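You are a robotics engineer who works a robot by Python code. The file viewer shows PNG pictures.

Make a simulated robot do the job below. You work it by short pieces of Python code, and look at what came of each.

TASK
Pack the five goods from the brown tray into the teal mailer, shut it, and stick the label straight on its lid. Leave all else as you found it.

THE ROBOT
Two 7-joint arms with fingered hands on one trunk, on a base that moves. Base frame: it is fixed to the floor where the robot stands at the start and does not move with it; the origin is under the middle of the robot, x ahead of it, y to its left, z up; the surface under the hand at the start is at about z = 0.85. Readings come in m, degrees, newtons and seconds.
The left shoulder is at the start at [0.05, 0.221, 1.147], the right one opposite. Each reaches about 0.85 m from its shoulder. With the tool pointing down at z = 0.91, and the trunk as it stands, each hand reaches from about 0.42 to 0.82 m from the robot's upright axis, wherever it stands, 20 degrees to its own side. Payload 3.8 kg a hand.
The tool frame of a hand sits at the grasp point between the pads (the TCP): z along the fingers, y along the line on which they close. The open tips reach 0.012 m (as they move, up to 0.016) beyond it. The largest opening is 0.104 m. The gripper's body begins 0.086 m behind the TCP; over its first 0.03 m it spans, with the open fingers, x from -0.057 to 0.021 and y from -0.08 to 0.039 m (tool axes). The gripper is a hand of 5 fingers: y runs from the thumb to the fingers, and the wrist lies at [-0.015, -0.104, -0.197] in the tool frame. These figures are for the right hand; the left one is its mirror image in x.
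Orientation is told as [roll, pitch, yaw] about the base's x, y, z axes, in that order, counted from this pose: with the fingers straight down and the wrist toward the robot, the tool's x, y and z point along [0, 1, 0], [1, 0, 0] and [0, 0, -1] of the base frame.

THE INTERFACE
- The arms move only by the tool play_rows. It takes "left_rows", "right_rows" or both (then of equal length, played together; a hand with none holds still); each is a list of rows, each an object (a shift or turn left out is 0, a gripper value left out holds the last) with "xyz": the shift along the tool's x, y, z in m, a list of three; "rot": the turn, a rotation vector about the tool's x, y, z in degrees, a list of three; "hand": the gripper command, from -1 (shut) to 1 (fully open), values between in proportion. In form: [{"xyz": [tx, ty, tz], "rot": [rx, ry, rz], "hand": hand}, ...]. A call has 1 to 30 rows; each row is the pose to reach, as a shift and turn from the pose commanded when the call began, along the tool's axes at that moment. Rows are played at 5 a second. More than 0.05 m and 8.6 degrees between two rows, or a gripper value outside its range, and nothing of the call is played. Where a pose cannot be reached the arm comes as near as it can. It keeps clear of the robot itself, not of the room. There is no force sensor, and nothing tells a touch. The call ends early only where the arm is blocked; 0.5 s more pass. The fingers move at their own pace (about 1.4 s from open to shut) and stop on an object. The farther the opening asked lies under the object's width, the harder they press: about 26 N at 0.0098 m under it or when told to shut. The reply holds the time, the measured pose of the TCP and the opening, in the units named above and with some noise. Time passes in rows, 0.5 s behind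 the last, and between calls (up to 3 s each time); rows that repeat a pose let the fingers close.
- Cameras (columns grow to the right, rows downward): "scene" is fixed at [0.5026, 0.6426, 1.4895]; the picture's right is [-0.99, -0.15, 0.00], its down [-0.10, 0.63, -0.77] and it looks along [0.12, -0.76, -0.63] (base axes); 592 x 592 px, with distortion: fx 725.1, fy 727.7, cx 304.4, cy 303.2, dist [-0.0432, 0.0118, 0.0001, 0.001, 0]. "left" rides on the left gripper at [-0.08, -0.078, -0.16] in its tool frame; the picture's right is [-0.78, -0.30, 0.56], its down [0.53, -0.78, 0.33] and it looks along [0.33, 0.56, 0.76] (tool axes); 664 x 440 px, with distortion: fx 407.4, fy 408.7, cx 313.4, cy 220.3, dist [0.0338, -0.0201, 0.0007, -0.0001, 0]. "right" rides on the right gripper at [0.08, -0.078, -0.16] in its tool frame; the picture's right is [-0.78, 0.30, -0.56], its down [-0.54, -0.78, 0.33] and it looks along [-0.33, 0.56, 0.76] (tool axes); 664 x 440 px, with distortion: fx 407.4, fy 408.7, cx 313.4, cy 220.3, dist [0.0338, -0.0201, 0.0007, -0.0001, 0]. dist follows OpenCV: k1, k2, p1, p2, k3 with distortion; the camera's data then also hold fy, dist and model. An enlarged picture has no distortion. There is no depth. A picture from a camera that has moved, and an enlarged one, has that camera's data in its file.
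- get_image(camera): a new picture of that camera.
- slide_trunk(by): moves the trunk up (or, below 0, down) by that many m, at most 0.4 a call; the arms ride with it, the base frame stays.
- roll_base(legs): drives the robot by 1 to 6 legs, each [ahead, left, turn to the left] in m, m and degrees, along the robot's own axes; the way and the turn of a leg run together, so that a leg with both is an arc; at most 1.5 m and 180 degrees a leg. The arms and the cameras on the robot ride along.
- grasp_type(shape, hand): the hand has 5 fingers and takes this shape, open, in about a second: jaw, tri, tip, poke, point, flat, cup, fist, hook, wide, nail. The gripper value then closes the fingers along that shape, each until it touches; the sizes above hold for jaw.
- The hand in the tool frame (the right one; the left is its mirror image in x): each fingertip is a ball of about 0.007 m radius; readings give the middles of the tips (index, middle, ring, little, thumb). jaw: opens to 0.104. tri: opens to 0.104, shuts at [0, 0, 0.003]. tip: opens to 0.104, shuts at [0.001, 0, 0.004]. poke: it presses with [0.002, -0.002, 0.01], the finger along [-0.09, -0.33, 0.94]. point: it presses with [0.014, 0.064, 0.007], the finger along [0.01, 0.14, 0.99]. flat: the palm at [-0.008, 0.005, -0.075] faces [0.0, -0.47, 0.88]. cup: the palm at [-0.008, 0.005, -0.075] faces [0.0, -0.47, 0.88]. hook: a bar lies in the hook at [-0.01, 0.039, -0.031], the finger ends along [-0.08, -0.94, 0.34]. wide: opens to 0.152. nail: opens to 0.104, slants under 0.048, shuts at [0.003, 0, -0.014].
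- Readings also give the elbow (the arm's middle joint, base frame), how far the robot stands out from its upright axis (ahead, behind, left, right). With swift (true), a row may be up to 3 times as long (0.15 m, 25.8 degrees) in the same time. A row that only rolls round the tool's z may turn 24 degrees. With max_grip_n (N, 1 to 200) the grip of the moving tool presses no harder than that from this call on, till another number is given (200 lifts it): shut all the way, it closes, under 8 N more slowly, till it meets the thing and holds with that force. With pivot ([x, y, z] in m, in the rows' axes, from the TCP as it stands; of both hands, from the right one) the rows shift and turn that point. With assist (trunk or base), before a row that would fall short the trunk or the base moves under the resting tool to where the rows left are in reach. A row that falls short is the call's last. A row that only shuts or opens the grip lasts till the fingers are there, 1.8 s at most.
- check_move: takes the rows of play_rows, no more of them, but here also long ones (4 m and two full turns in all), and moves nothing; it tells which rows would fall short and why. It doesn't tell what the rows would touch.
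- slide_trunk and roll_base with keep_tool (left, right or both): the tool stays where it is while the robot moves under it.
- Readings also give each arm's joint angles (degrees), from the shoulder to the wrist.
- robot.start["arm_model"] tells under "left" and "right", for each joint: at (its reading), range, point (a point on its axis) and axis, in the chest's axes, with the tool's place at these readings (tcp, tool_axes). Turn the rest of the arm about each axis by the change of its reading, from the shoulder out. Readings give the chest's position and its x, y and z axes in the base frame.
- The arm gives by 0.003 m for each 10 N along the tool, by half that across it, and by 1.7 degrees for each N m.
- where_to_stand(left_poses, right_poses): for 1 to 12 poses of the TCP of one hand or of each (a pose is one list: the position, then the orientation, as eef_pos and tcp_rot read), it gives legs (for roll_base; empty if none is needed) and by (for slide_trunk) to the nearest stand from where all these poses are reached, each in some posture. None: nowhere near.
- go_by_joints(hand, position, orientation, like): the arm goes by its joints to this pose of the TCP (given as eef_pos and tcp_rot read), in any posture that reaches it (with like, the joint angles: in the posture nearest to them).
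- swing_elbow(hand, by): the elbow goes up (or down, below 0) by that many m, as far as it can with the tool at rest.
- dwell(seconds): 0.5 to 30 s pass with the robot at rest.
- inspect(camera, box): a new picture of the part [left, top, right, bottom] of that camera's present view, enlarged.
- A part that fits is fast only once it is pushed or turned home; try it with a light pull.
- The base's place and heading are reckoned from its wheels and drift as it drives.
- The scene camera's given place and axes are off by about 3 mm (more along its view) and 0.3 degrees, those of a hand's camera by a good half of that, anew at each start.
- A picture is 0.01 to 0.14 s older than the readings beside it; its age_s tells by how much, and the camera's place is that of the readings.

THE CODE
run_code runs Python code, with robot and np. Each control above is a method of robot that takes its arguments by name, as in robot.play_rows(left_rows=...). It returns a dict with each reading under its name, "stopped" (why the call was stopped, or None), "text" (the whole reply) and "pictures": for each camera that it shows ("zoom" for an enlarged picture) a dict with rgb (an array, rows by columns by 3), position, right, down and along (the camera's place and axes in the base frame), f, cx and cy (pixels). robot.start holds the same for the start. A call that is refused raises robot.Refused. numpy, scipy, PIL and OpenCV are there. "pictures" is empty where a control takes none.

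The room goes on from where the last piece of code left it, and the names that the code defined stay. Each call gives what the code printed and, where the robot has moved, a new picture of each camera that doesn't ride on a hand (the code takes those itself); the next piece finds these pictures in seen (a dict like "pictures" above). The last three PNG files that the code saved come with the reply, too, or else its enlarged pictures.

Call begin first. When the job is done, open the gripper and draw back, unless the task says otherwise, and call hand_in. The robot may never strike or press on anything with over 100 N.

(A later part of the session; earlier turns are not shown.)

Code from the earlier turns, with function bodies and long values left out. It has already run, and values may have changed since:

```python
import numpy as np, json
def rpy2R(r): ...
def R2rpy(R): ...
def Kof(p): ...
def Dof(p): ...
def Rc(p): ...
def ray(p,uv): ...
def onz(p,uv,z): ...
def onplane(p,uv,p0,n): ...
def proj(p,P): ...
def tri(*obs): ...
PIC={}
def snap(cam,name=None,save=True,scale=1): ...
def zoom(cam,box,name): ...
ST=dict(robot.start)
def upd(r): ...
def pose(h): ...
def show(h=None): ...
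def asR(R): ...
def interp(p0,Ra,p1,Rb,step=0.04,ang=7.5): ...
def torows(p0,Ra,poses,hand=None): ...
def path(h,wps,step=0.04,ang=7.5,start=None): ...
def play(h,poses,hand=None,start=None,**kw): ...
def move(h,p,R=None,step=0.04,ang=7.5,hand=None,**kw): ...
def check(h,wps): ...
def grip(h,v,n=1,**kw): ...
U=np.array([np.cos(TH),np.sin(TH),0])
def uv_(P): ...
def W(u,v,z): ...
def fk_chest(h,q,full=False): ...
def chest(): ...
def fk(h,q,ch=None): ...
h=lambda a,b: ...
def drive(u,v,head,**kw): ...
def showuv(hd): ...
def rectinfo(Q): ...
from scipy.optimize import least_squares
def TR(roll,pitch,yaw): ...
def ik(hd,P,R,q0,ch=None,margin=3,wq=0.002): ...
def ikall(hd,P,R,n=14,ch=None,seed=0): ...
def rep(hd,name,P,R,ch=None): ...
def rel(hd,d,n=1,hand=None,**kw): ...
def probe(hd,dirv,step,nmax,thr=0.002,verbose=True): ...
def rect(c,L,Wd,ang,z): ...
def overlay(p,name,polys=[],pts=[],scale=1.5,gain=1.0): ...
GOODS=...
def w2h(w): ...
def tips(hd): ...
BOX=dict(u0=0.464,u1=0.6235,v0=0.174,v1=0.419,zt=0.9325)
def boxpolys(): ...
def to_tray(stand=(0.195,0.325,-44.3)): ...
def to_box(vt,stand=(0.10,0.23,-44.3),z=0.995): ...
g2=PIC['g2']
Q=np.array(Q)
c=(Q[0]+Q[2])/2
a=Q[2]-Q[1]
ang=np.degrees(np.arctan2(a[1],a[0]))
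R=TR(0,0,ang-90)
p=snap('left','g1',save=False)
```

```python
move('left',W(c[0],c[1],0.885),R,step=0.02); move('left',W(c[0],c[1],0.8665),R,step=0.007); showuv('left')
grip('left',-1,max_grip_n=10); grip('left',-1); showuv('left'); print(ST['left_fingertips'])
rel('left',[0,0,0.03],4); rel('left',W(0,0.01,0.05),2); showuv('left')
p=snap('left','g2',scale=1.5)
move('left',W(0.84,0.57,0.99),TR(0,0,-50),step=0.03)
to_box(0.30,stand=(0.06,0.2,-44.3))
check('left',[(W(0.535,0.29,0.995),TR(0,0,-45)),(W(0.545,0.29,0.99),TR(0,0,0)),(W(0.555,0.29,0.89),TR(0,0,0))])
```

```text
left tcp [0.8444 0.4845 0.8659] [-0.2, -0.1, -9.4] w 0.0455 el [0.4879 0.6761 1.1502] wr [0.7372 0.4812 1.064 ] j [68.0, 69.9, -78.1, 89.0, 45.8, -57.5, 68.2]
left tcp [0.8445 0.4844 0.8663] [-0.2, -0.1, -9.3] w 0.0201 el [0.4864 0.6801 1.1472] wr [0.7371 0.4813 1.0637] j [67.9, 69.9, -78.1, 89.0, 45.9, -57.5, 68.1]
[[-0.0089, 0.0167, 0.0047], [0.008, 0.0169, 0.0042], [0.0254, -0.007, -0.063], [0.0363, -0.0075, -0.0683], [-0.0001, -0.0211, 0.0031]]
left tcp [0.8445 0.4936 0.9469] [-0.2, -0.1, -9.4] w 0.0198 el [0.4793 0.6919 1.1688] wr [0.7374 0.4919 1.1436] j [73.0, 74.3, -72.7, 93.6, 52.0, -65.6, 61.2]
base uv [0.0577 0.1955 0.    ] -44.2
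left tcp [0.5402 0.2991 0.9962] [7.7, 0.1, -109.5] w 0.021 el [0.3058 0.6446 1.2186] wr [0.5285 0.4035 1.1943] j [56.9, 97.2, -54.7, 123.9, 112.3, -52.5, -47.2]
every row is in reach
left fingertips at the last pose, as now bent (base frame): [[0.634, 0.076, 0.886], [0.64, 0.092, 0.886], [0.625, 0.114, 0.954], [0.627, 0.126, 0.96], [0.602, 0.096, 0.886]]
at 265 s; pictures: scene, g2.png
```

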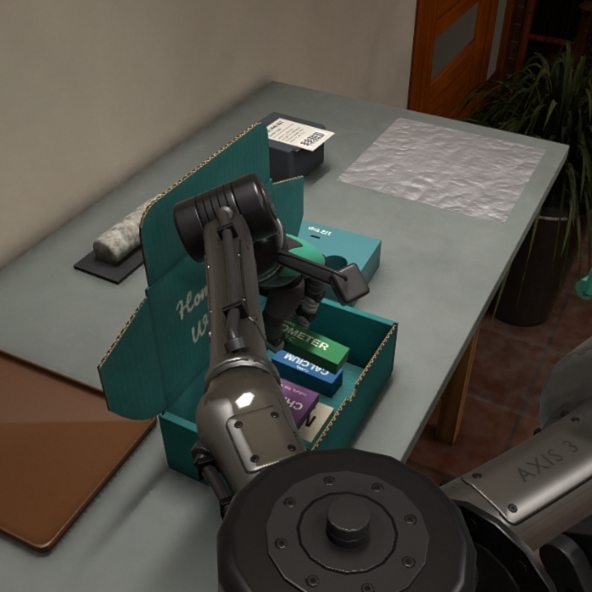

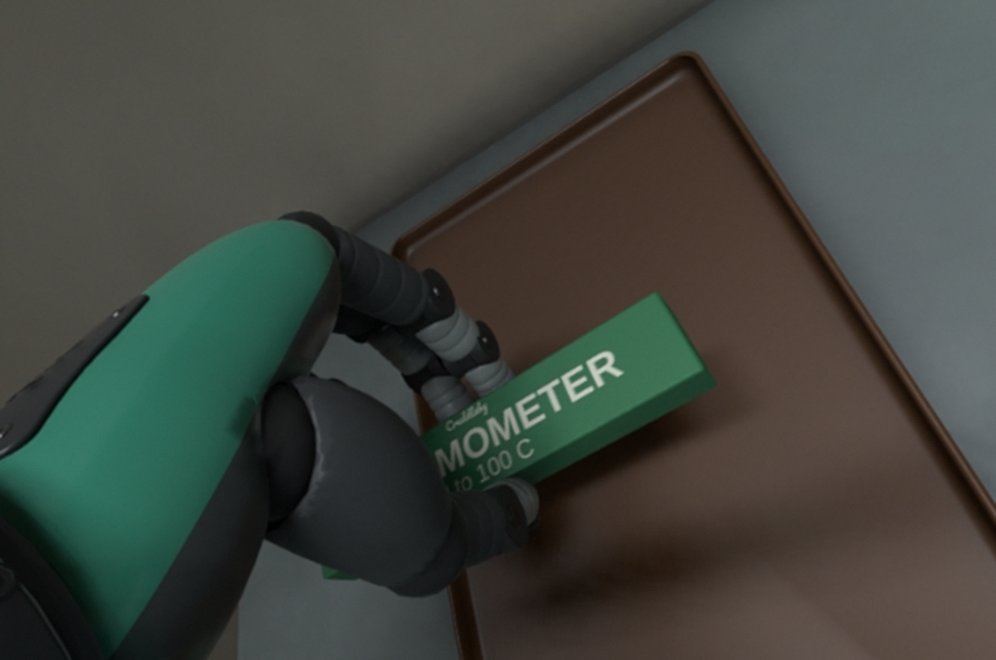

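```python
play('left',path('left',[(W(0.53,0.29,0.995),TR(0,-5,-45)),(W(0.54,0.288,0.99),TR(0,-3,0)),(W(0.548,0.288,0.94),TR(0,-3,0))],step=0.02)); showuv('left')
p=snap('left','b3',save=False); overlay(p,'b3',boxpolys()+[rect((0.557,0.289),0.074,0.055,0,0.879),rect((0.557,0.227),0.085,0.026,0,0.879),rect((0.563,0.349),0.085,0.026,0,0.879)],gain=1.3)
```

```text
left tcp [0.5473 0.289  0.9397] [-0.1, -3.2, -19.6] w 0.0202 el [0.3512 0.6196 1.1683] wr [0.4317 0.3041 1.1307] j [46.2, 83.5, -55.2, 140.1, 35.8, -80.0, 86.2]
at 268 s; pictures: scene, b3.png
```

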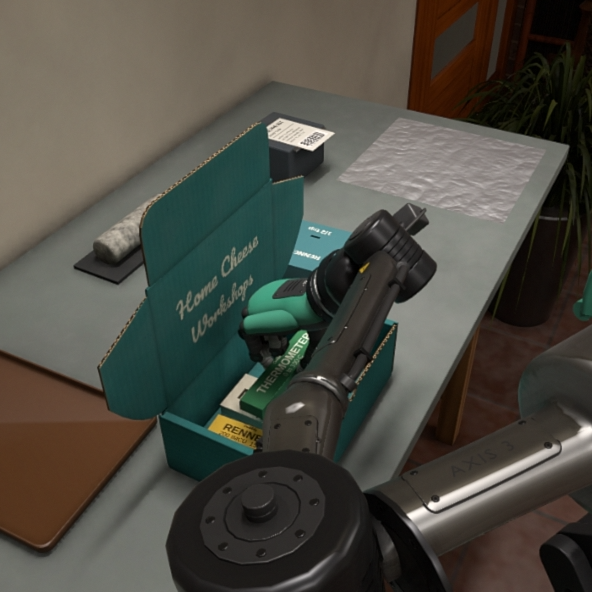

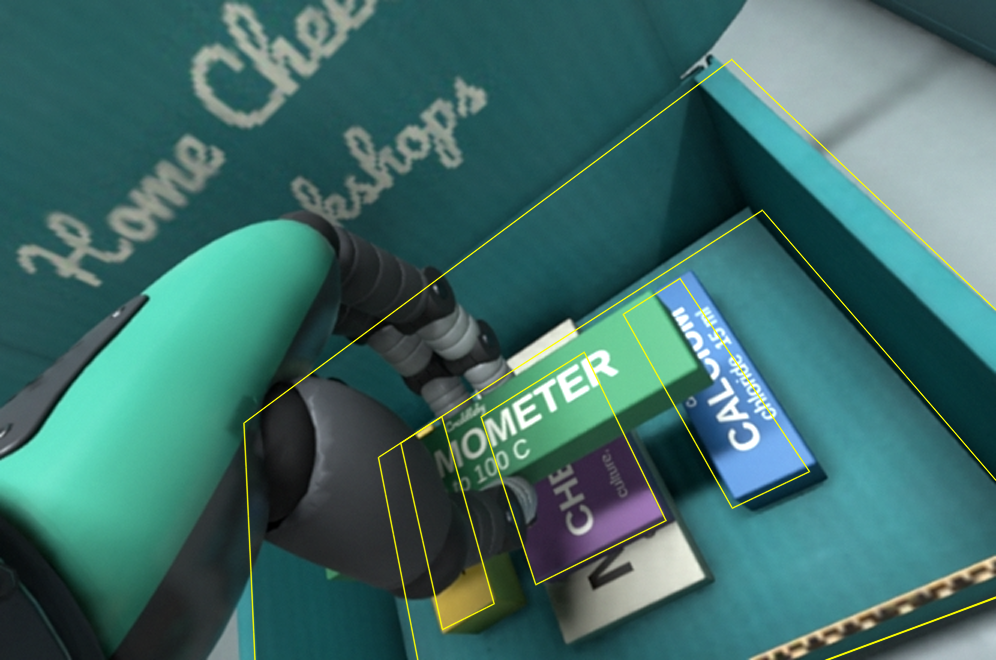

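```python
R=TR(0,-3,0)
play('left',path('left',[(W(0.555,0.287,0.91),R),(W(0.556,0.287,0.899),R)],step=0.012)); showuv('left')
probe('left',[0,0,-1],0.002,6,thr=0.0015)
grip('left',w2h(0.038)); showuv('left')
rel('left',W(-0.003,0,0.03),3)
move('left',W(0.53,0.31,1.0),TR(0,-5,-30),step=0.025); showuv('left')
move('left',W(0.50,0.48,1.02),TR(0,-5,-60),step=0.03); showuv('left')
p=snap('left','b5',scale=1.5)
```

```text
left tcp [0.5577 0.2866 0.8995] [-0.1, -3.1, -19.6] w 0.0202 el [0.3581 0.6165 1.1519] wr [0.4412 0.3028 1.091 ] j [46.7, 80.7, -62.5, 135.7, 29.5, -76.4, 88.1]
[(np.float64(0.8976), np.float64(0.0001)), (np.float64(0.895), np.float64(-0.0005)), (np.float64(0.8937), np.float64(0.0002)), (np.float64(0.8934), np.float64(0.0019))] [[-9, 17, 4], [9, 17, 4], [25, -3, -65], [37, -6, -70], [-1, -20, 3]]
left tcp [0.5573 0.2856 0.8941] [-0.2, -3.1, -19.6] w 0.043 el [0.3626 0.6154 1.1496] wr [0.4416 0.3039 1.0858] j [46.1, 80.3, -62.7, 135.1, 28.7, -75.9, 88.4]
pos err [ 0.0033 -0.0055 -0.0097]
left tcp [0.535  0.3059 0.9903] [2.0, -3.8, -45.9] w 0.0394 el [0.2854 0.6561 1.2415] wr [0.4333 0.3679 1.1801] j [52.6, 103.8, -54.1, 143.8, 56.0, -52.9, 56.1]
left tcp [0.4982 0.482  1.0192] [4.4, -2.7, -79.4] w 0.0394 el [0.1263 0.6653 1.2622] wr [0.439  0.5809 1.2136] j [76.6, 134.1, -78.6, 128.5, 127.2, -49.5, -54.0]
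at 278 s; pictures: scene, b5.png
```

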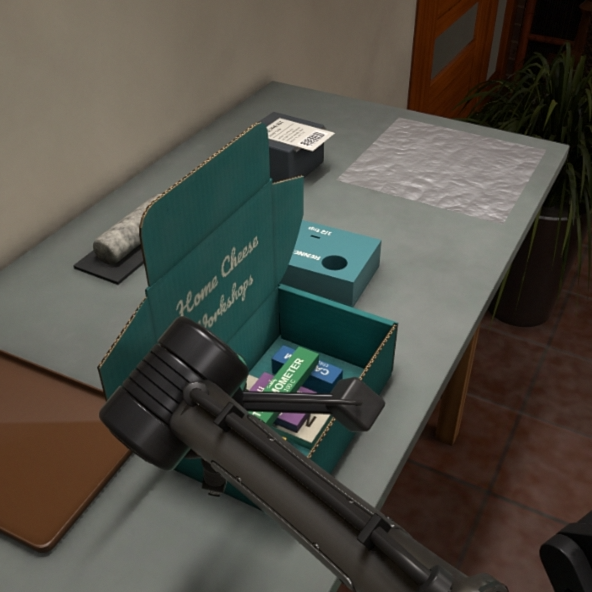

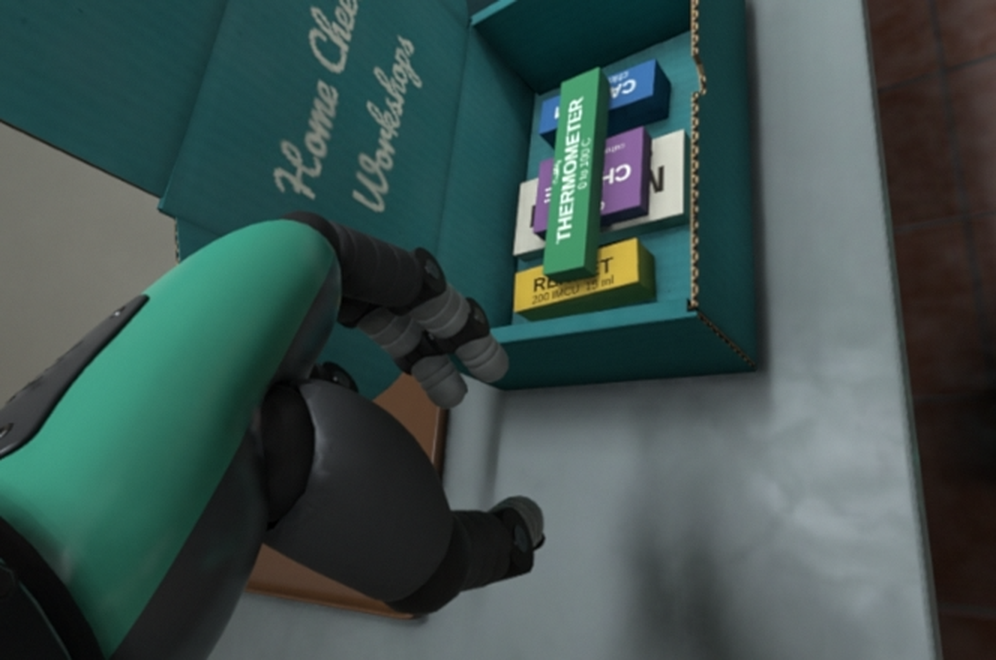

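```python
move('left',W(0.50,0.50,1.05),TR(0,-10,-40),step=0.03); showuv('left')
upd(robot.roll_base(legs=[[0,0,24.7]],keep_tool='left')); showuv('left'); showuv('right')
drive(0.07,0.25,-19.5,keep_tool='left'); showuv('left'); showuv('right')
def ZY(z,y):
    z=W(*z); z=z/np.linalg.norm(z); y=W(*y); y=y-z*(y@z); y/=np.linalg.norm(y); return np.array([np.cross(y,z),y,z]).T
def tcp_for(pt_tool,P,R): return np.array(P)-R@np.array(pt_tool)
upd(robot.grasp_type(shape='point',hand='left')); print(ST['left_fingertips'],ST['left_width'])
snap('left','pt1')
grip('left',-1); print(ST['left_fingertips'],ST['left_width'])
snap('left','pt2')
```

```text
left tcp [0.5005 0.5002 1.0499] [6.5, -7.4, -60.1] w 0.0394 el [0.0807 0.6432 1.2844] wr [0.3955 0.578  1.234 ] j [73.7, 145.0, -75.1, 135.6, 123.0, -37.1, -36.5]
left tcp [0.5037 0.4947 1.0491] [6.4, -7.4, -60.2] w 0.0394 el [0.1005 0.7152 1.2256] wr [0.4002 0.5738 1.2327] j [55.3, 97.6, -46.3, 124.4, 100.0, -46.0, -14.1]
right tcp [ 0.4335 -0.1077  1.1204] [-0.2, 0.1, -20.4] w 0.1038 el [ 0.0605 -0.306   1.2787] wr [ 0.3282 -0.1199  1.3177] j [42.9, 107.1, -16.6, 137.0, -89.4, 67.0, -135.9]
base uv [0.0699 0.2513 0.    ] -19.4
left tcp [0.504  0.4948 1.0506] [6.4, -7.5, -60.2] w 0.0394 el [0.1347 0.7665 1.2032] wr [0.4012 0.5735 1.2341] j [55.0, 90.8, -43.4, 130.8, 88.0, -50.1, 0.5]
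right tcp [ 0.4507 -0.0502  1.1208] [-0.2, 0.1, -19.6] w 0.1038 el [ 0.0753 -0.2529  1.2785] wr [ 0.3459 -0.0639  1.3178] j [42.9, 107.1, -16.7, 137.0, -89.4, 67.0, -135.9]
[[-0.0136, 0.0652, -0.0021], [0.0094, -0.0083, -0.0523], [0.0259, -0.011, -0.0585], [0.0371, -0.0107, -0.0606], [-0.0265, 0.0366, -0.0239]] 0.0001
[[-0.0137, 0.0622, -0.0004], [0.0086, -0.0068, -0.0585], [0.0257, -0.0094, -0.0627], [0.037, -0.0098, -0.0666], [-0.0178, 0.0314, -0.0272]] 0.096
at 292 s; pictures: scene, pt1.png, pt2.png
```

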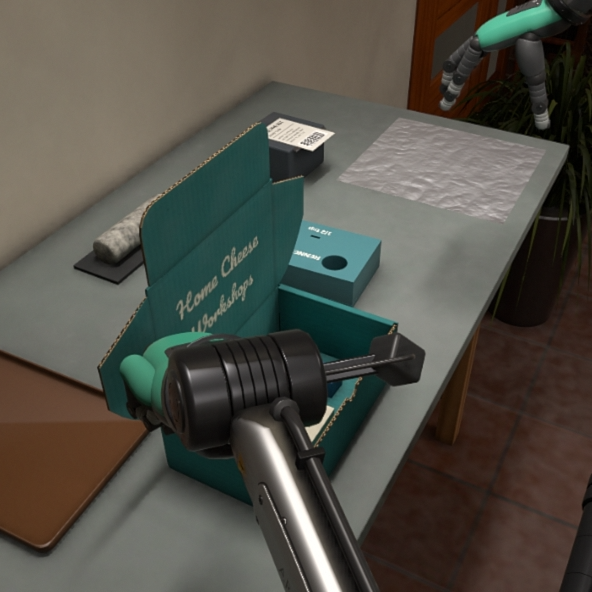

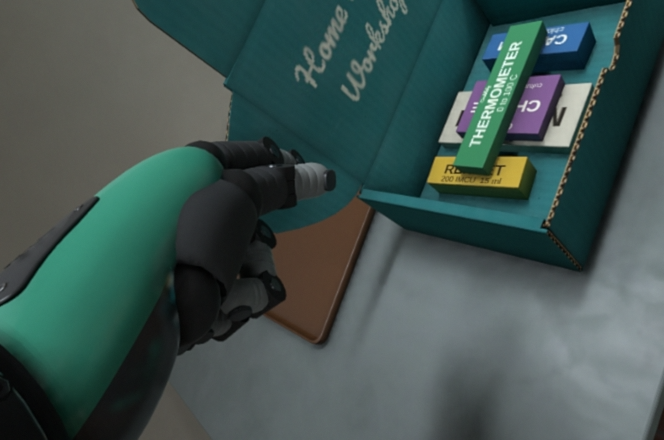

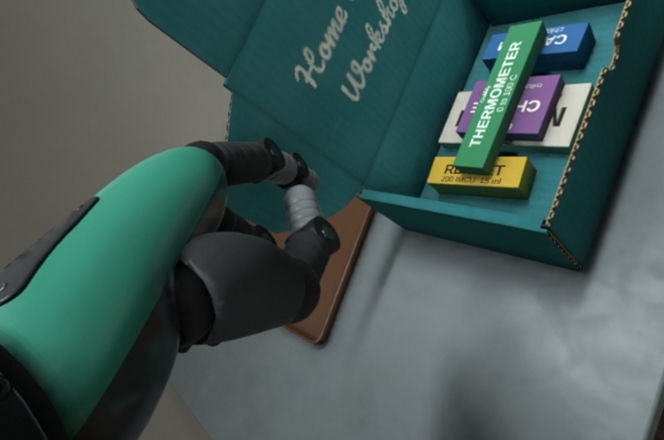

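```python
upd(robot.grasp_type(shape='tip',hand='left')); print(ST['left_fingertips'],ST['left_width'])
move('left',W(0.53,0.58,1.05),TR(0,-10,-65),step=0.03); showuv('left')
check('right',[(W(0.45,-0.02,1.08),TR(0,-15,60))])
move('right',W(0.47,-0.02,1.08),TR(0,-10,65),step=0.03); showuv('right')
snap('left','m1',scale=1.5);snap('right','m2',scale=1.5); zoom('scene',[80,110,420,550],'m3')
```

```text
[[0.0002, 0.0576, 0.0029], [0.0095, -0.0037, -0.0481], [0.0253, -0.0072, -0.0557], [0.036, -0.0091, -0.0627], [-0.002, -0.0521, 0.0039]] 0.0906
left tcp [0.5289 0.5789 1.0493] [9.2, -4.3, -84.8] w 0.0973 el [0.1502 0.7596 1.1907] wr [0.465  0.6809 1.239 ] j [55.0, 86.9, -42.2, 107.2, 115.5, -63.6, -52.5]
right hand would fall short: row 1 (row 1: joint 7 at its end (1 is at the shoulder); short by 0.026 m and 31.0 degrees; another posture of the arm reaches the last pose; with assist the robot looks for a place from which the rows are in reach)
right fingertips at the last pose, as now bent (base frame): [[0.456, -0.126, 1.082], [0.468, -0.138, 1.085], [0.477, -0.151, 1.093], [0.481, -0.162, 1.114], [0.373, -0.207, 1.069]]
pos err [-0.0171 -0.0103  0.0213]
right tcp [ 0.4573 -0.0354  1.1013] [-3.6, -3.4, 9.8] w 0.1038 el [ 0.0861 -0.2632  1.2203] wr [ 0.3576 -0.0936  1.2916] j [79.2, 99.7, -56.0, 134.3, -83.7, 61.5, -172.5]
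at 298 s; pictures: scene, m1.png, m2.png, m3.png
```

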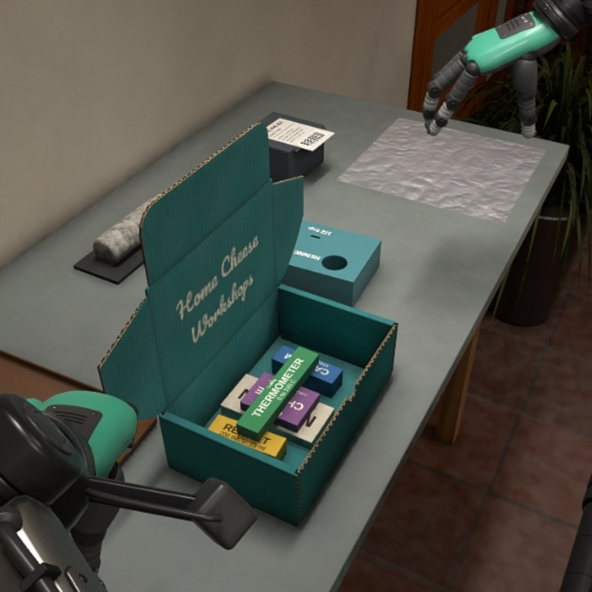

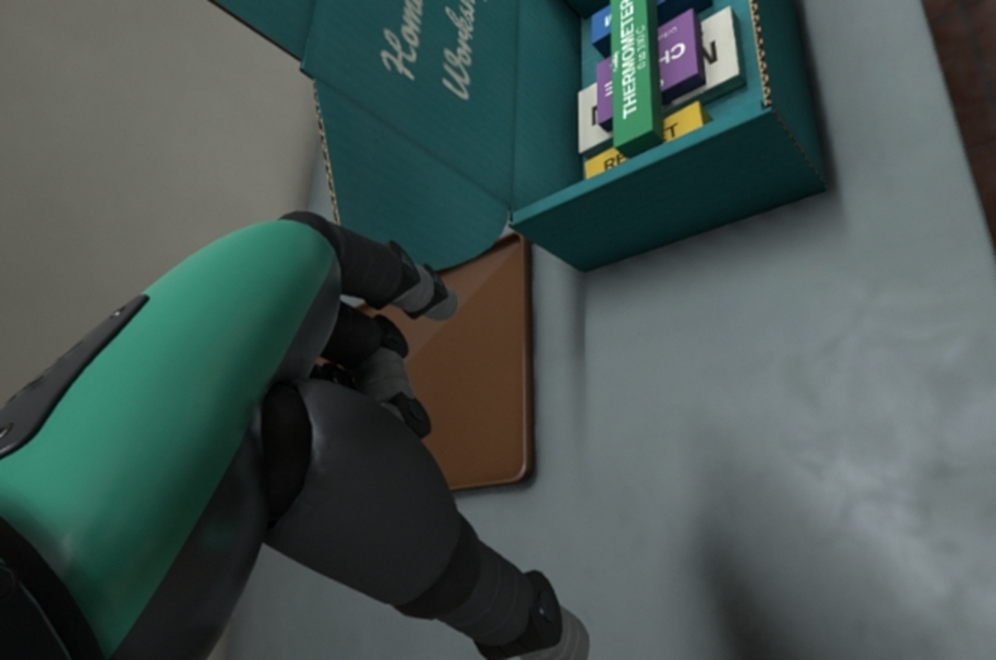

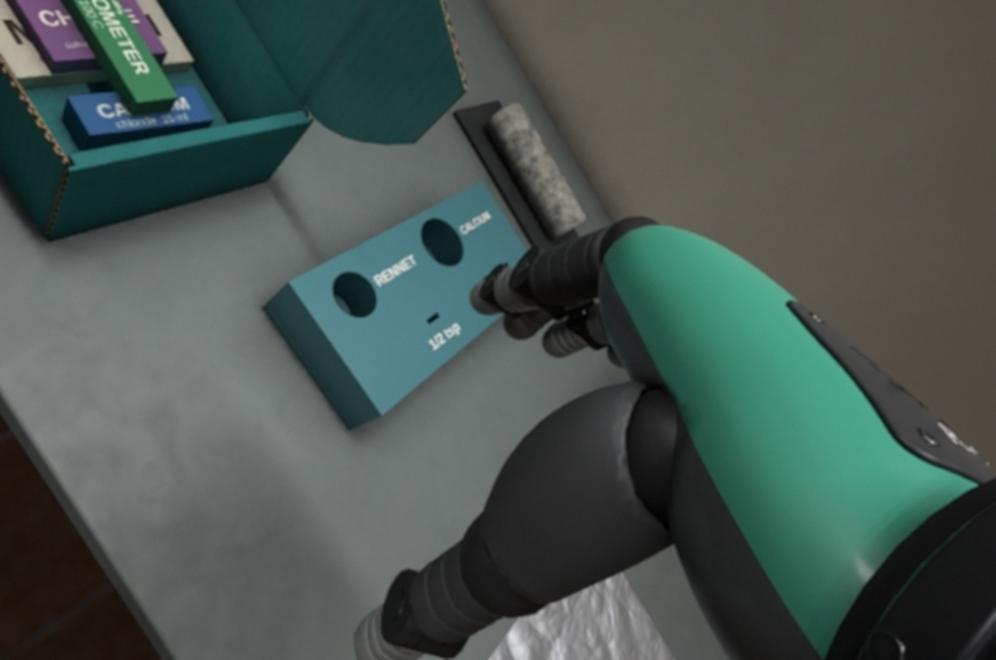

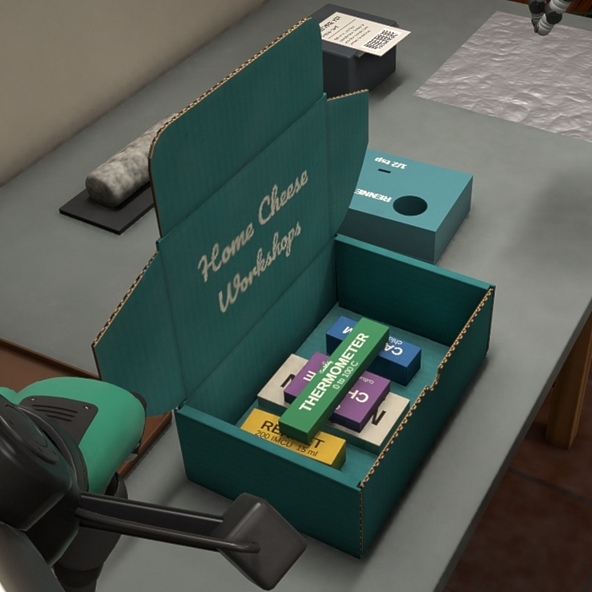

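```python
m1,m2,m3=PIC['m1'],PIC['m2'],PIC['m3']
print('L: FLb',uv_(onz(m1,h(826,191),0.85)),'BLb',uv_(onz(m1,h(582,271),0.85)),'FLt',uv_(onz(m1,h(770,108),0.9325)),'BLt',uv_(onz(m1,h(511,225),0.9325)))
print('R: FRb',uv_(onz(m2,h(49,240),0.85)),'BRb',uv_(onz(m2,h(268,180),0.85)),'FRt',uv_(onz(m2,h(68,168),0.9325)),'BRt',uv_(onz(m2,h(311,119),0.9325)))
print('S: FLb',uv_(onz(m3,(360,558),0.85)),'FLt',uv_(onz(m3,(359,489),0.9325)),'FRt',uv_(onz(m3,(495,287),0.9325)),'BLt',uv_(onz(m3,(174,411),0.9325)),'BRt',uv_(onz(m3,(337,235),0.9325)))
lidp=lambda p,uv,u=0.626: uv_(onplane(p,uv,W(u,0,0),U))
print('flap L',lidp(m1,h(301,70)),lidp(m1,h(315,83)),lidp(m1,h(307,55)))
print('flap R',lidp(m2,h(466,91)),lidp(m2,h(415,143)),lidp(m2,h(365,141)),lidp(m2,h(330,128)))
for uv in [(157,243),(160,250),(93,345),(150,157),(172,121),(308,18),(321,33),(325,94),(329,99),(368,90),(368,140),(160,238)]: print(uv,lidp(m3,uv,0.6275))
P=W(0.47,-0.02,1.08)
for yaw in [0,65]:
    for q in ikall('right',P,TR(0,-10,yaw),n=10): print(yaw,np.round(q),uv_(fk('right',q)[2][3]))
```

```text
L: FLb [0.4674 0.4063 0.85  ] BLb [0.6283 0.4063 0.85  ] FLt [0.4672 0.4043 0.9325] BLt [0.6263 0.4075 0.9325]
R: FRb [0.4728 0.1626 0.85  ] BRb [0.6331 0.1645 0.85  ] FRt [0.471  0.1626 0.9325] BRt [0.6304 0.1648 0.9325]
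S: FLb [0.4662 0.4039 0.85  ] FLt [0.4668 0.4032 0.9325] FRt [0.466  0.1576 0.9325] BLt [0.6255 0.4062 0.9325] BRt [0.6243 0.1587 0.9325]
flap L [0.626  0.3969 1.0887] [0.626  0.3989 1.0806] [0.626  0.3865 1.0873]
flap R [0.626  0.1001 1.0563] [0.626  0.0999 1.0058] [0.626  0.124  0.9704] [0.626  0.1478 0.9487]
(157, 243) [0.6275 0.3905 1.0837]
(160, 250) [0.6275 0.3889 1.0765]
(93, 345) [0.6275 0.4638 1.0513]
(150, 157) [0.6275 0.3832 1.1483]
(172, 121) [0.6275 0.3577 1.1612]
(308, 18) [0.6275 0.1879 1.1615]
(321, 33) [0.6275 0.1696 1.1411]
(325, 94) [0.6275 0.1666 1.0849]
(329, 99) [0.6275 0.1604 1.077 ]
(368, 90) [0.6275 0.0915 1.0512]
(368, 140) [0.6275 0.0917 0.9982]
(160, 238) [0.6275 0.3869 1.0855]
65 [ 163.  -15.  143.  124. -106.  -72. -143.] [0.2323 0.0877 1.4557]
65 [ 159.  -20.  139.  124. -102.  -78. -144.] [0.2476 0.1113 1.4408]
65 [-36.  86.  55. 124. -68.  64. 142.] [ 0.1189 -0.2629  1.191 ]
65 [ 17.  65.  13. 124. -83.  84. 147.] [ 0.1552 -0.2379  1.0899]
65 [-63.  87.  81. 124. 114. -63. -39.] [ 0.1169 -0.2631  1.199 ]
65 [ 28. 104. -16. 124. 126. -52. -46.] [ 0.1052 -0.2555  1.2654]
at 298 s; pictures: none, as the robot has not moved
```

```python
BOX.update(u0=0.469,u1=0.629,v0=0.163,v1=0.406)
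move('right',W(0.46,-0.16,1.12),TR(0,0,10)); showuv('right')
P=W(0.46,-0.12,1.12); R=TR(0,-10,50)
q,e=ik('right',P,R,[50,90,-40,120,115,-60,-45]); print(q,e)
r=upd(robot.go_by_joints(hand='right',position=[float(x) for x in P],orientation=[float(x) for x in R2rpy(R)],like=[float(x) for x in q])); showuv('right')
upd(robot.grasp_type(shape='tip',hand='right')); print(ST['right_fingertips'])
```

```text
right tcp [ 0.4592 -0.1618  1.1212] [0.0, 0.4, -9.6] w 0.1038 el [ 0.0577 -0.2619  1.2087] wr [ 0.3604 -0.1934  1.3188] j [96.3, 104.4, -69.3, 120.5, -83.7, 72.5, -172.3]
[ 52.2847 114.2301 -38.9995 117.4703 135.0442 -54.9376 -49.6913] 4.159140832497267e-05
right tcp [ 0.4592 -0.121   1.1201] [-7.7, -6.5, 30.7] w 0.1038 el [ 0.0454 -0.2462  1.2779] wr [ 0.3715 -0.2095  1.3039] j [55.0, 112.9, -40.6, 117.5, 133.1, -56.0, -48.2]
[[0.0002, 0.0583, 0.003], [-0.0096, -0.004, -0.0458], [-0.0259, -0.0086, -0.0513], [-0.0373, -0.0095, -0.0564], [-0.0003, -0.0583, 0.0018]]
at 307 s; pictures: scene
```

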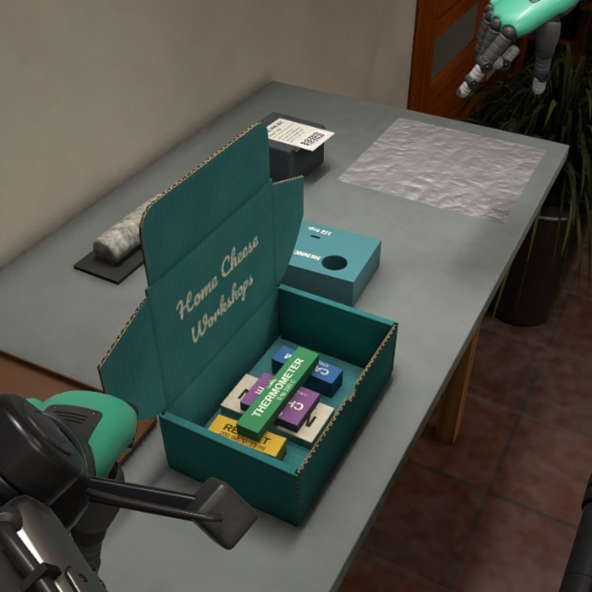

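```python
IDX=np.array([0,0.058,0.003])
def flapR(side,psi,dip=38):
    "side -1: right hand, +1: left hand. psi: finger's heading from sideways toward +u"
    s=-side; c,sn=np.cos(np.radians(psi)),np.sin(np.radians(psi)); cd,sd=np.cos(np.radians(dip)),np.sin(np.radians(dip))
    return ZY((sn*cd,s*c*cd,-sd),(c,-s*sn,0))
def flap_pose(side,th,H,r=0.05,z=1.01,off=0.009,psi=None):
    t=np.radians(th); d=np.array([-np.sin(t),side*np.cos(t)]); n=np.array([np.cos(t),side*np.sin(t)])
    q=np.array(H)+r*d+off*n
    if psi is None: psi=np.interp(th,[0,40,140,180],[0,0,35,45])
    R=flapR(side,psi); return tcp_for(IDX,W(q[0],q[1],z),R),R
HR=(0.629,0.174); HL=(0.627,0.394)
p0,Ra=flap_pose(-1,0,HR,r=0.13,off=0.022); p1,Rb=flap_pose(-1,0,HR,r=0.05,off=0.022)
check('right',[(p0,Ra),(p1,Rb)]+[flap_pose(-1,t,HR) for t in [30,60,90,120,150]])
play('right',path('right',[(p0,Ra)],step=0.03)); showuv('right')
play('right',path('right',[(p1,Rb)],step=0.015)); showuv('right'); print(uv_(tips('right')[0]))
snap('right','f1',scale=1.5)
```

```text
every row is in reach
right fingertips at the last pose, as now bent (base frame): [[0.632, 0.003, 1.01], [0.561, 0.03, 1.033], [0.546, 0.024, 1.025], [0.536, 0.018, 1.02], [0.568, 0.101, 1.01]]
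right tcp [0.5931 0.0424 1.0115] [52.0, 0.1, -19.3] w 0.1041 el [ 0.1832 -0.2398  1.1247] wr [ 0.4901 -0.1223  1.1211] j [40.6, 72.5, -40.1, 106.1, 106.0, -35.7, 29.2]
right tcp [0.5938 0.121  1.012 ] [52.0, 0.1, -19.3] w 0.1041 el [ 0.2164 -0.2271  1.1026] wr [ 0.4901 -0.0429  1.1207] j [46.2, 64.2, -46.0, 111.5, 83.6, -35.7, 50.9]
[0.6517 0.1229 1.0106]
at 314 s; pictures: scene, f1.png
```

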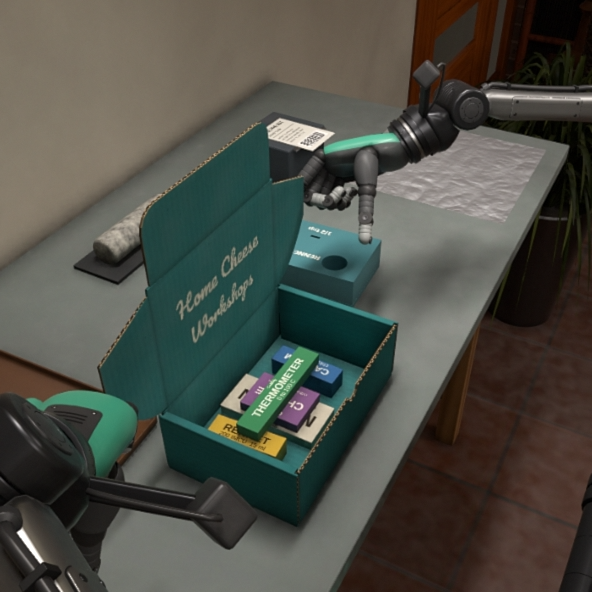

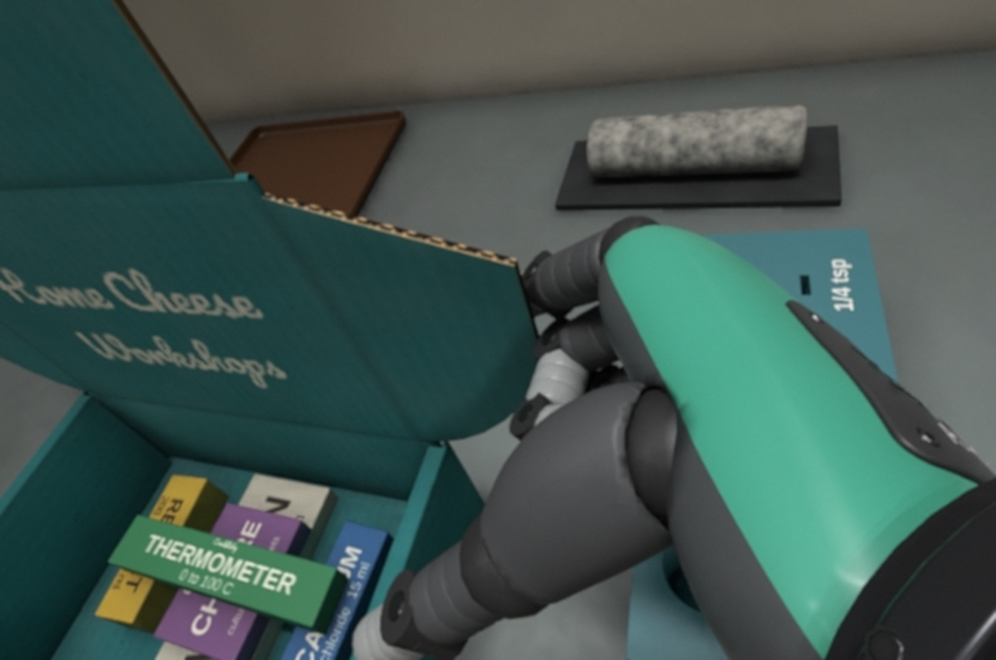

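```python
play('right',[flap_pose(-1,0,HR,r=0.052,off=0.014)]+[flap_pose(-1,t,HR,r=0.052) for t in range(0,51,5)]); showuv('right'); print(uv_(tips('right')[0]))
snap('right','f1',scale=1.5)
```

```text
right tcp [0.5356 0.135  1.0102] [51.8, 0.0, -23.0] w 0.0942 el [ 0.1787 -0.2451  1.1234] wr [ 0.422  -0.0217  1.1211] j [39.1, 73.4, -44.4, 127.3, 65.3, -31.0, 74.1]
[0.5854 0.1352 1.0088]
at 319 s; pictures: scene, f1.png
```

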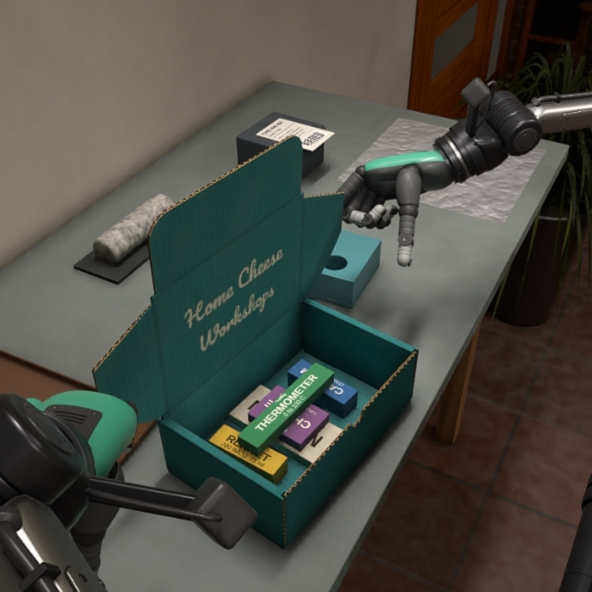

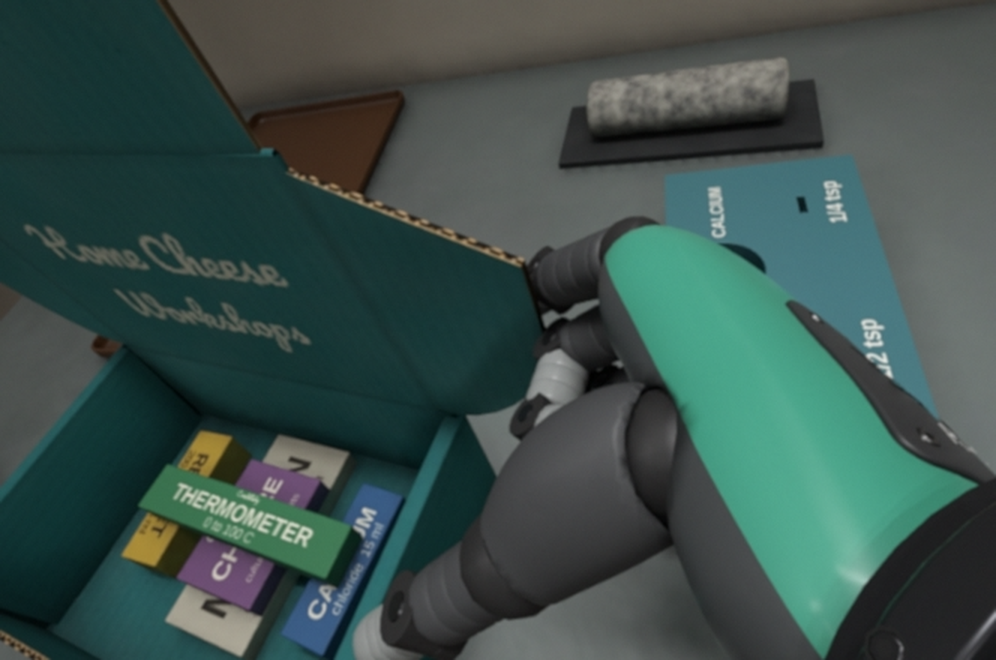

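```python
rel('right',W(0.012,-0.005,0),2); rel('right',W(0.0,-0.08,0.02),4); showuv('right')
snap('left','m1',scale=1.5);snap('right','m2',scale=1.5); zoom('scene',[80,120,430,560],'m3')
```

```text
right tcp [0.5475 0.0493 1.0312] [51.8, -0.1, -23.0] w 0.0912 el [ 0.1462 -0.2622  1.1763] wr [ 0.4339 -0.1058  1.1421] j [37.6, 85.9, -40.8, 120.6, 102.1, -25.9, 42.3]
at 324 s; pictures: scene, m1.png, m2.png, m3.png
```

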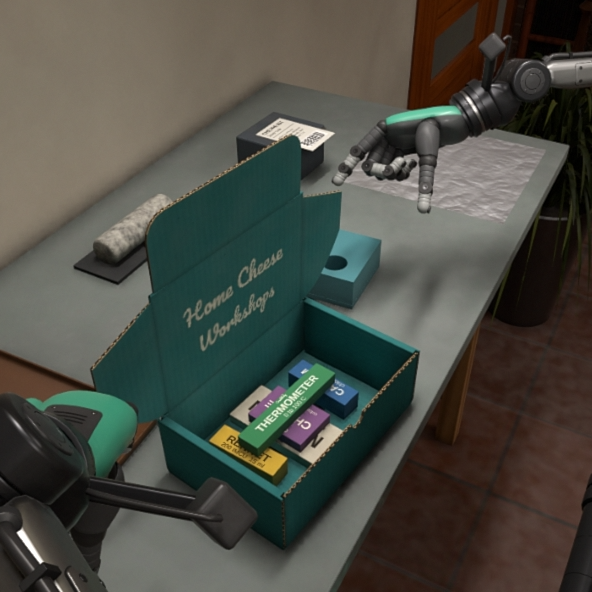

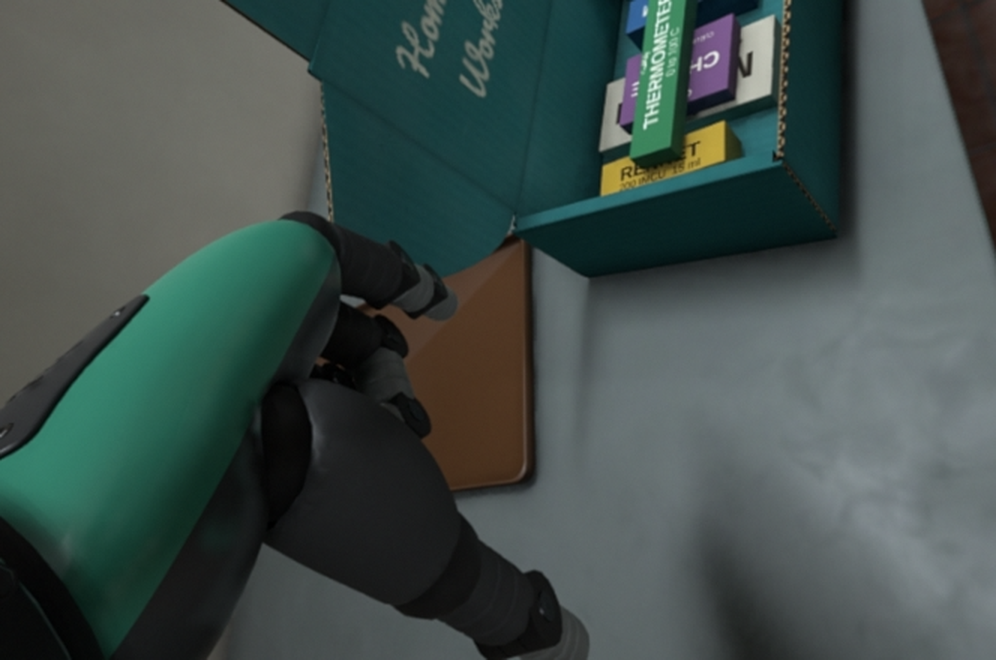

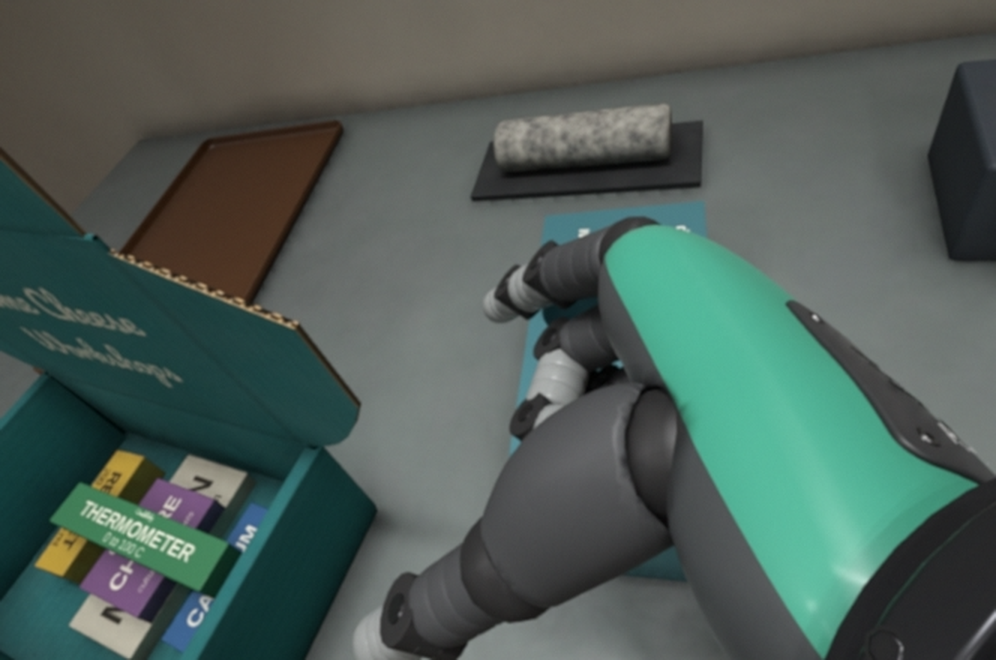

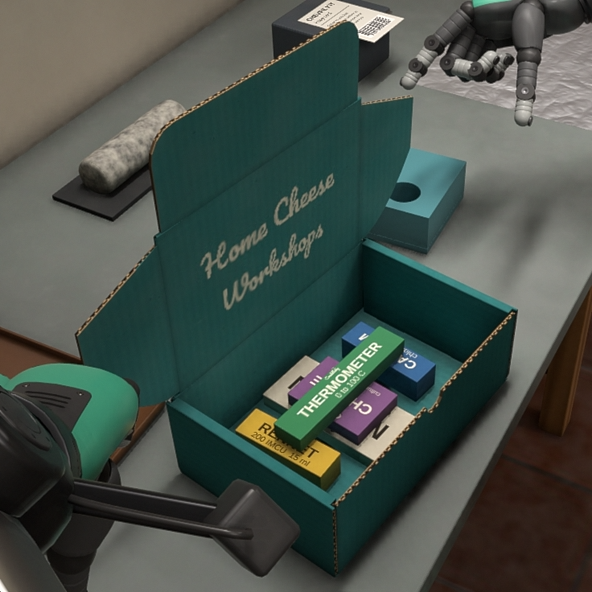

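```python
m1,m2,m3=PIC['m1'],PIC['m2'],PIC['m3']
print(ST['right_fingertips'])
BD,BW,BH=0.160,0.244,0.0825; LL,TLn,DL=0.154,0.076,0.072
SOFF=W(0.003,0.003,0)
def adj(p):
    q=dict(p)
    if np.linalg.norm(np.array(p['position'])-np.array([0.5026,0.6426,1.4895]))<0.01: q['position']=np.array(p['position'])+SOFF
    return q
B=dict(u=0.549,v=0.2845,yaw=0.,lid=90.,tuck=0.,fl=0.,fr=0.)
def bw(a,b,z,B_=None):
    B_=B_ or B; c,s=np.cos(np.radians(B_['yaw'])),np.sin(np.radians(B_['yaw']))
    return W(B_['u']+c*a-s*b,B_['v']+s*a+c*b,z)
def lidpt(s,b,n=0,B_=None):
    "s along lid from hinge, b sideways, n toward the inner side"
    B_=B_ or B; L=np.radians(B_['lid'])
    return bw(0.078-s*np.cos(L)-n*np.sin(L),b,0.932+s*np.sin(L)-n*np.cos(L),B_)
def tuckpt(t,b,n=0,B_=None):
    B_=B_ or B; T=np.radians(B_['tuck']); return lidpt(LL+t*np.cos(T)-n*np.sin(T),b,t*np.sin(T)+n*np.cos(T),B_)
def dustpt(side,r,s,n=0,B_=None):
    B_=B_ or B; T=np.radians(B_['fl' if side>0 else 'fr']); return lidpt(s,side*(0.110+r*np.cos(T)-n*np.sin(T)),r*np.sin(T)+n*np.cos(T),B_)
DUST=[(0,0.003),(0.025,0.016),(0.05,0.038),(0.072,0.068),(0.072,0.122),(0,0.147)]
def named(B_=None):
    d={}
    for n,(a,b) in dict(FL=(-1,1),FR=(-1,-1),BL=(1,1),BR=(1,-1)).items():
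        d[n+'b']=bw(a*BD/2,b*BW/2,0.85,B_); d[n+'t']=bw(a*BD/2,b*BW/2,0.85+BH,B_)
    for n,sd in dict(L=1,R=-1).items():
        d['lid'+n]=lidpt(LL,sd*0.113,0,B_); d['d1'+n]=dustpt(sd,0.072,0.122,0,B_); d['d2'+n]=dustpt(sd,0.072,0.068,0,B_); d['d0'+n]=dustpt(sd,0,0.147,0,B_)
        d['t1'+n]=tuckpt(0.06,sd*0.106,0,B_); d['t2'+n]=tuckpt(TLn,sd*0.085,0,B_)
    return d
def model(B_=None):
    d=named(B_)
    P=[[d[k] for k in ['FLt','FRt','BRt','BLt']],[d[k] for k in ['FLb','FRb','BRb','BLb']],[lidpt(0,0.11,0,B_),lidpt(LL,0.11,0,B_),lidpt(LL,-0.11,0,B_),lidpt(0,-0.11,0,B_)],
       [tuckpt(t,b,0,B_) for t,b in [(0,0.107),(0.06,0.106),(TLn,0.085),(TLn,-0.085),(0.06,-0.106),(0,-0.107)]]]
    for sd in (1,-1): P.append([dustpt(sd,r,s,0,B_) for r,s in DUST])
    return P
def fit(obs,keys):
    def res(x):
        B_=dict(B); B_.update(zip(keys,x)); d=named(B_); out=[]
        for p,n,uv in obs:
            o,r=ray(adj(p),uv); e=d[n]-o; out+=list((e-r*(e@r))*1000)
        return out
    s=least_squares(res,[B[k] for k in keys],x_scale=[0.001 if k in'uv' else 1 for k in keys]); B.update(zip(keys,[float(x) for x in s.x]))
    print({k:round(v,4) for k,v in B.items()},'res mm',np.round(np.linalg.norm(np.reshape(s.fun,(-1,3)),axis=1),1))
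def view(cam,name,box=None,gain=1.2,draw=True):
    p=zoom(cam,box,name) if box else snap(cam,name,save=False)
    overlay(adj(p),name,model() if draw else [],scale=1.5,gain=gain); return p
fit([(m3,'FLb',(336,577)),(m3,'FLt',(334,507)),(m3,'FRt',(517,312)),(m3,'BLt',(167,404)),(m1,'FLb',h(837,238)),(m1,'BLb',h(588,277)),(m1,'FLt',h(783,163)),(m1,'BLt',h(516,231)),(m2,'BRb',h(377,510)),(m2,'BRt',h(322,447)),
     (m3,'lidL',(156,236)),(m3,'lidR',(358,97)),(m3,'d1L',(77,334)),(m3,'d1R',(412,98)),(m2,'d1R',h(297,322)),(m2,'lidR',h(94,236)),(m3,'t1L',(150,157))],['u','v','yaw','lid','fl','fr','tuck'])
overlay(adj(m3),'m3',model()); overlay(m1,'m1',model()); overlay(m2,'m2',model())
```

```text
[[-0.0003, 0.0581, 0.0023], [-0.0092, -0.0048, -0.0465], [-0.0253, -0.0075, -0.0554], [-0.0364, -0.0077, -0.061], [-0.0007, -0.0595, 0.002]]
{'u': 0.527, 'v': 0.3038, 'yaw': -8.5524, 'lid': 89.4816, 'tuck': -0.3157, 'fl': -1.6734, 'fr': 1.697} res mm [1.4 2.1 0.9 1.9 0.1 0.9 1.1 1.7 2.3 1.  3.5 1.6 1.1 2.8 2.6 4.9 2.4]
at 324 s; pictures: m3.png, m1.png, m2.png
```

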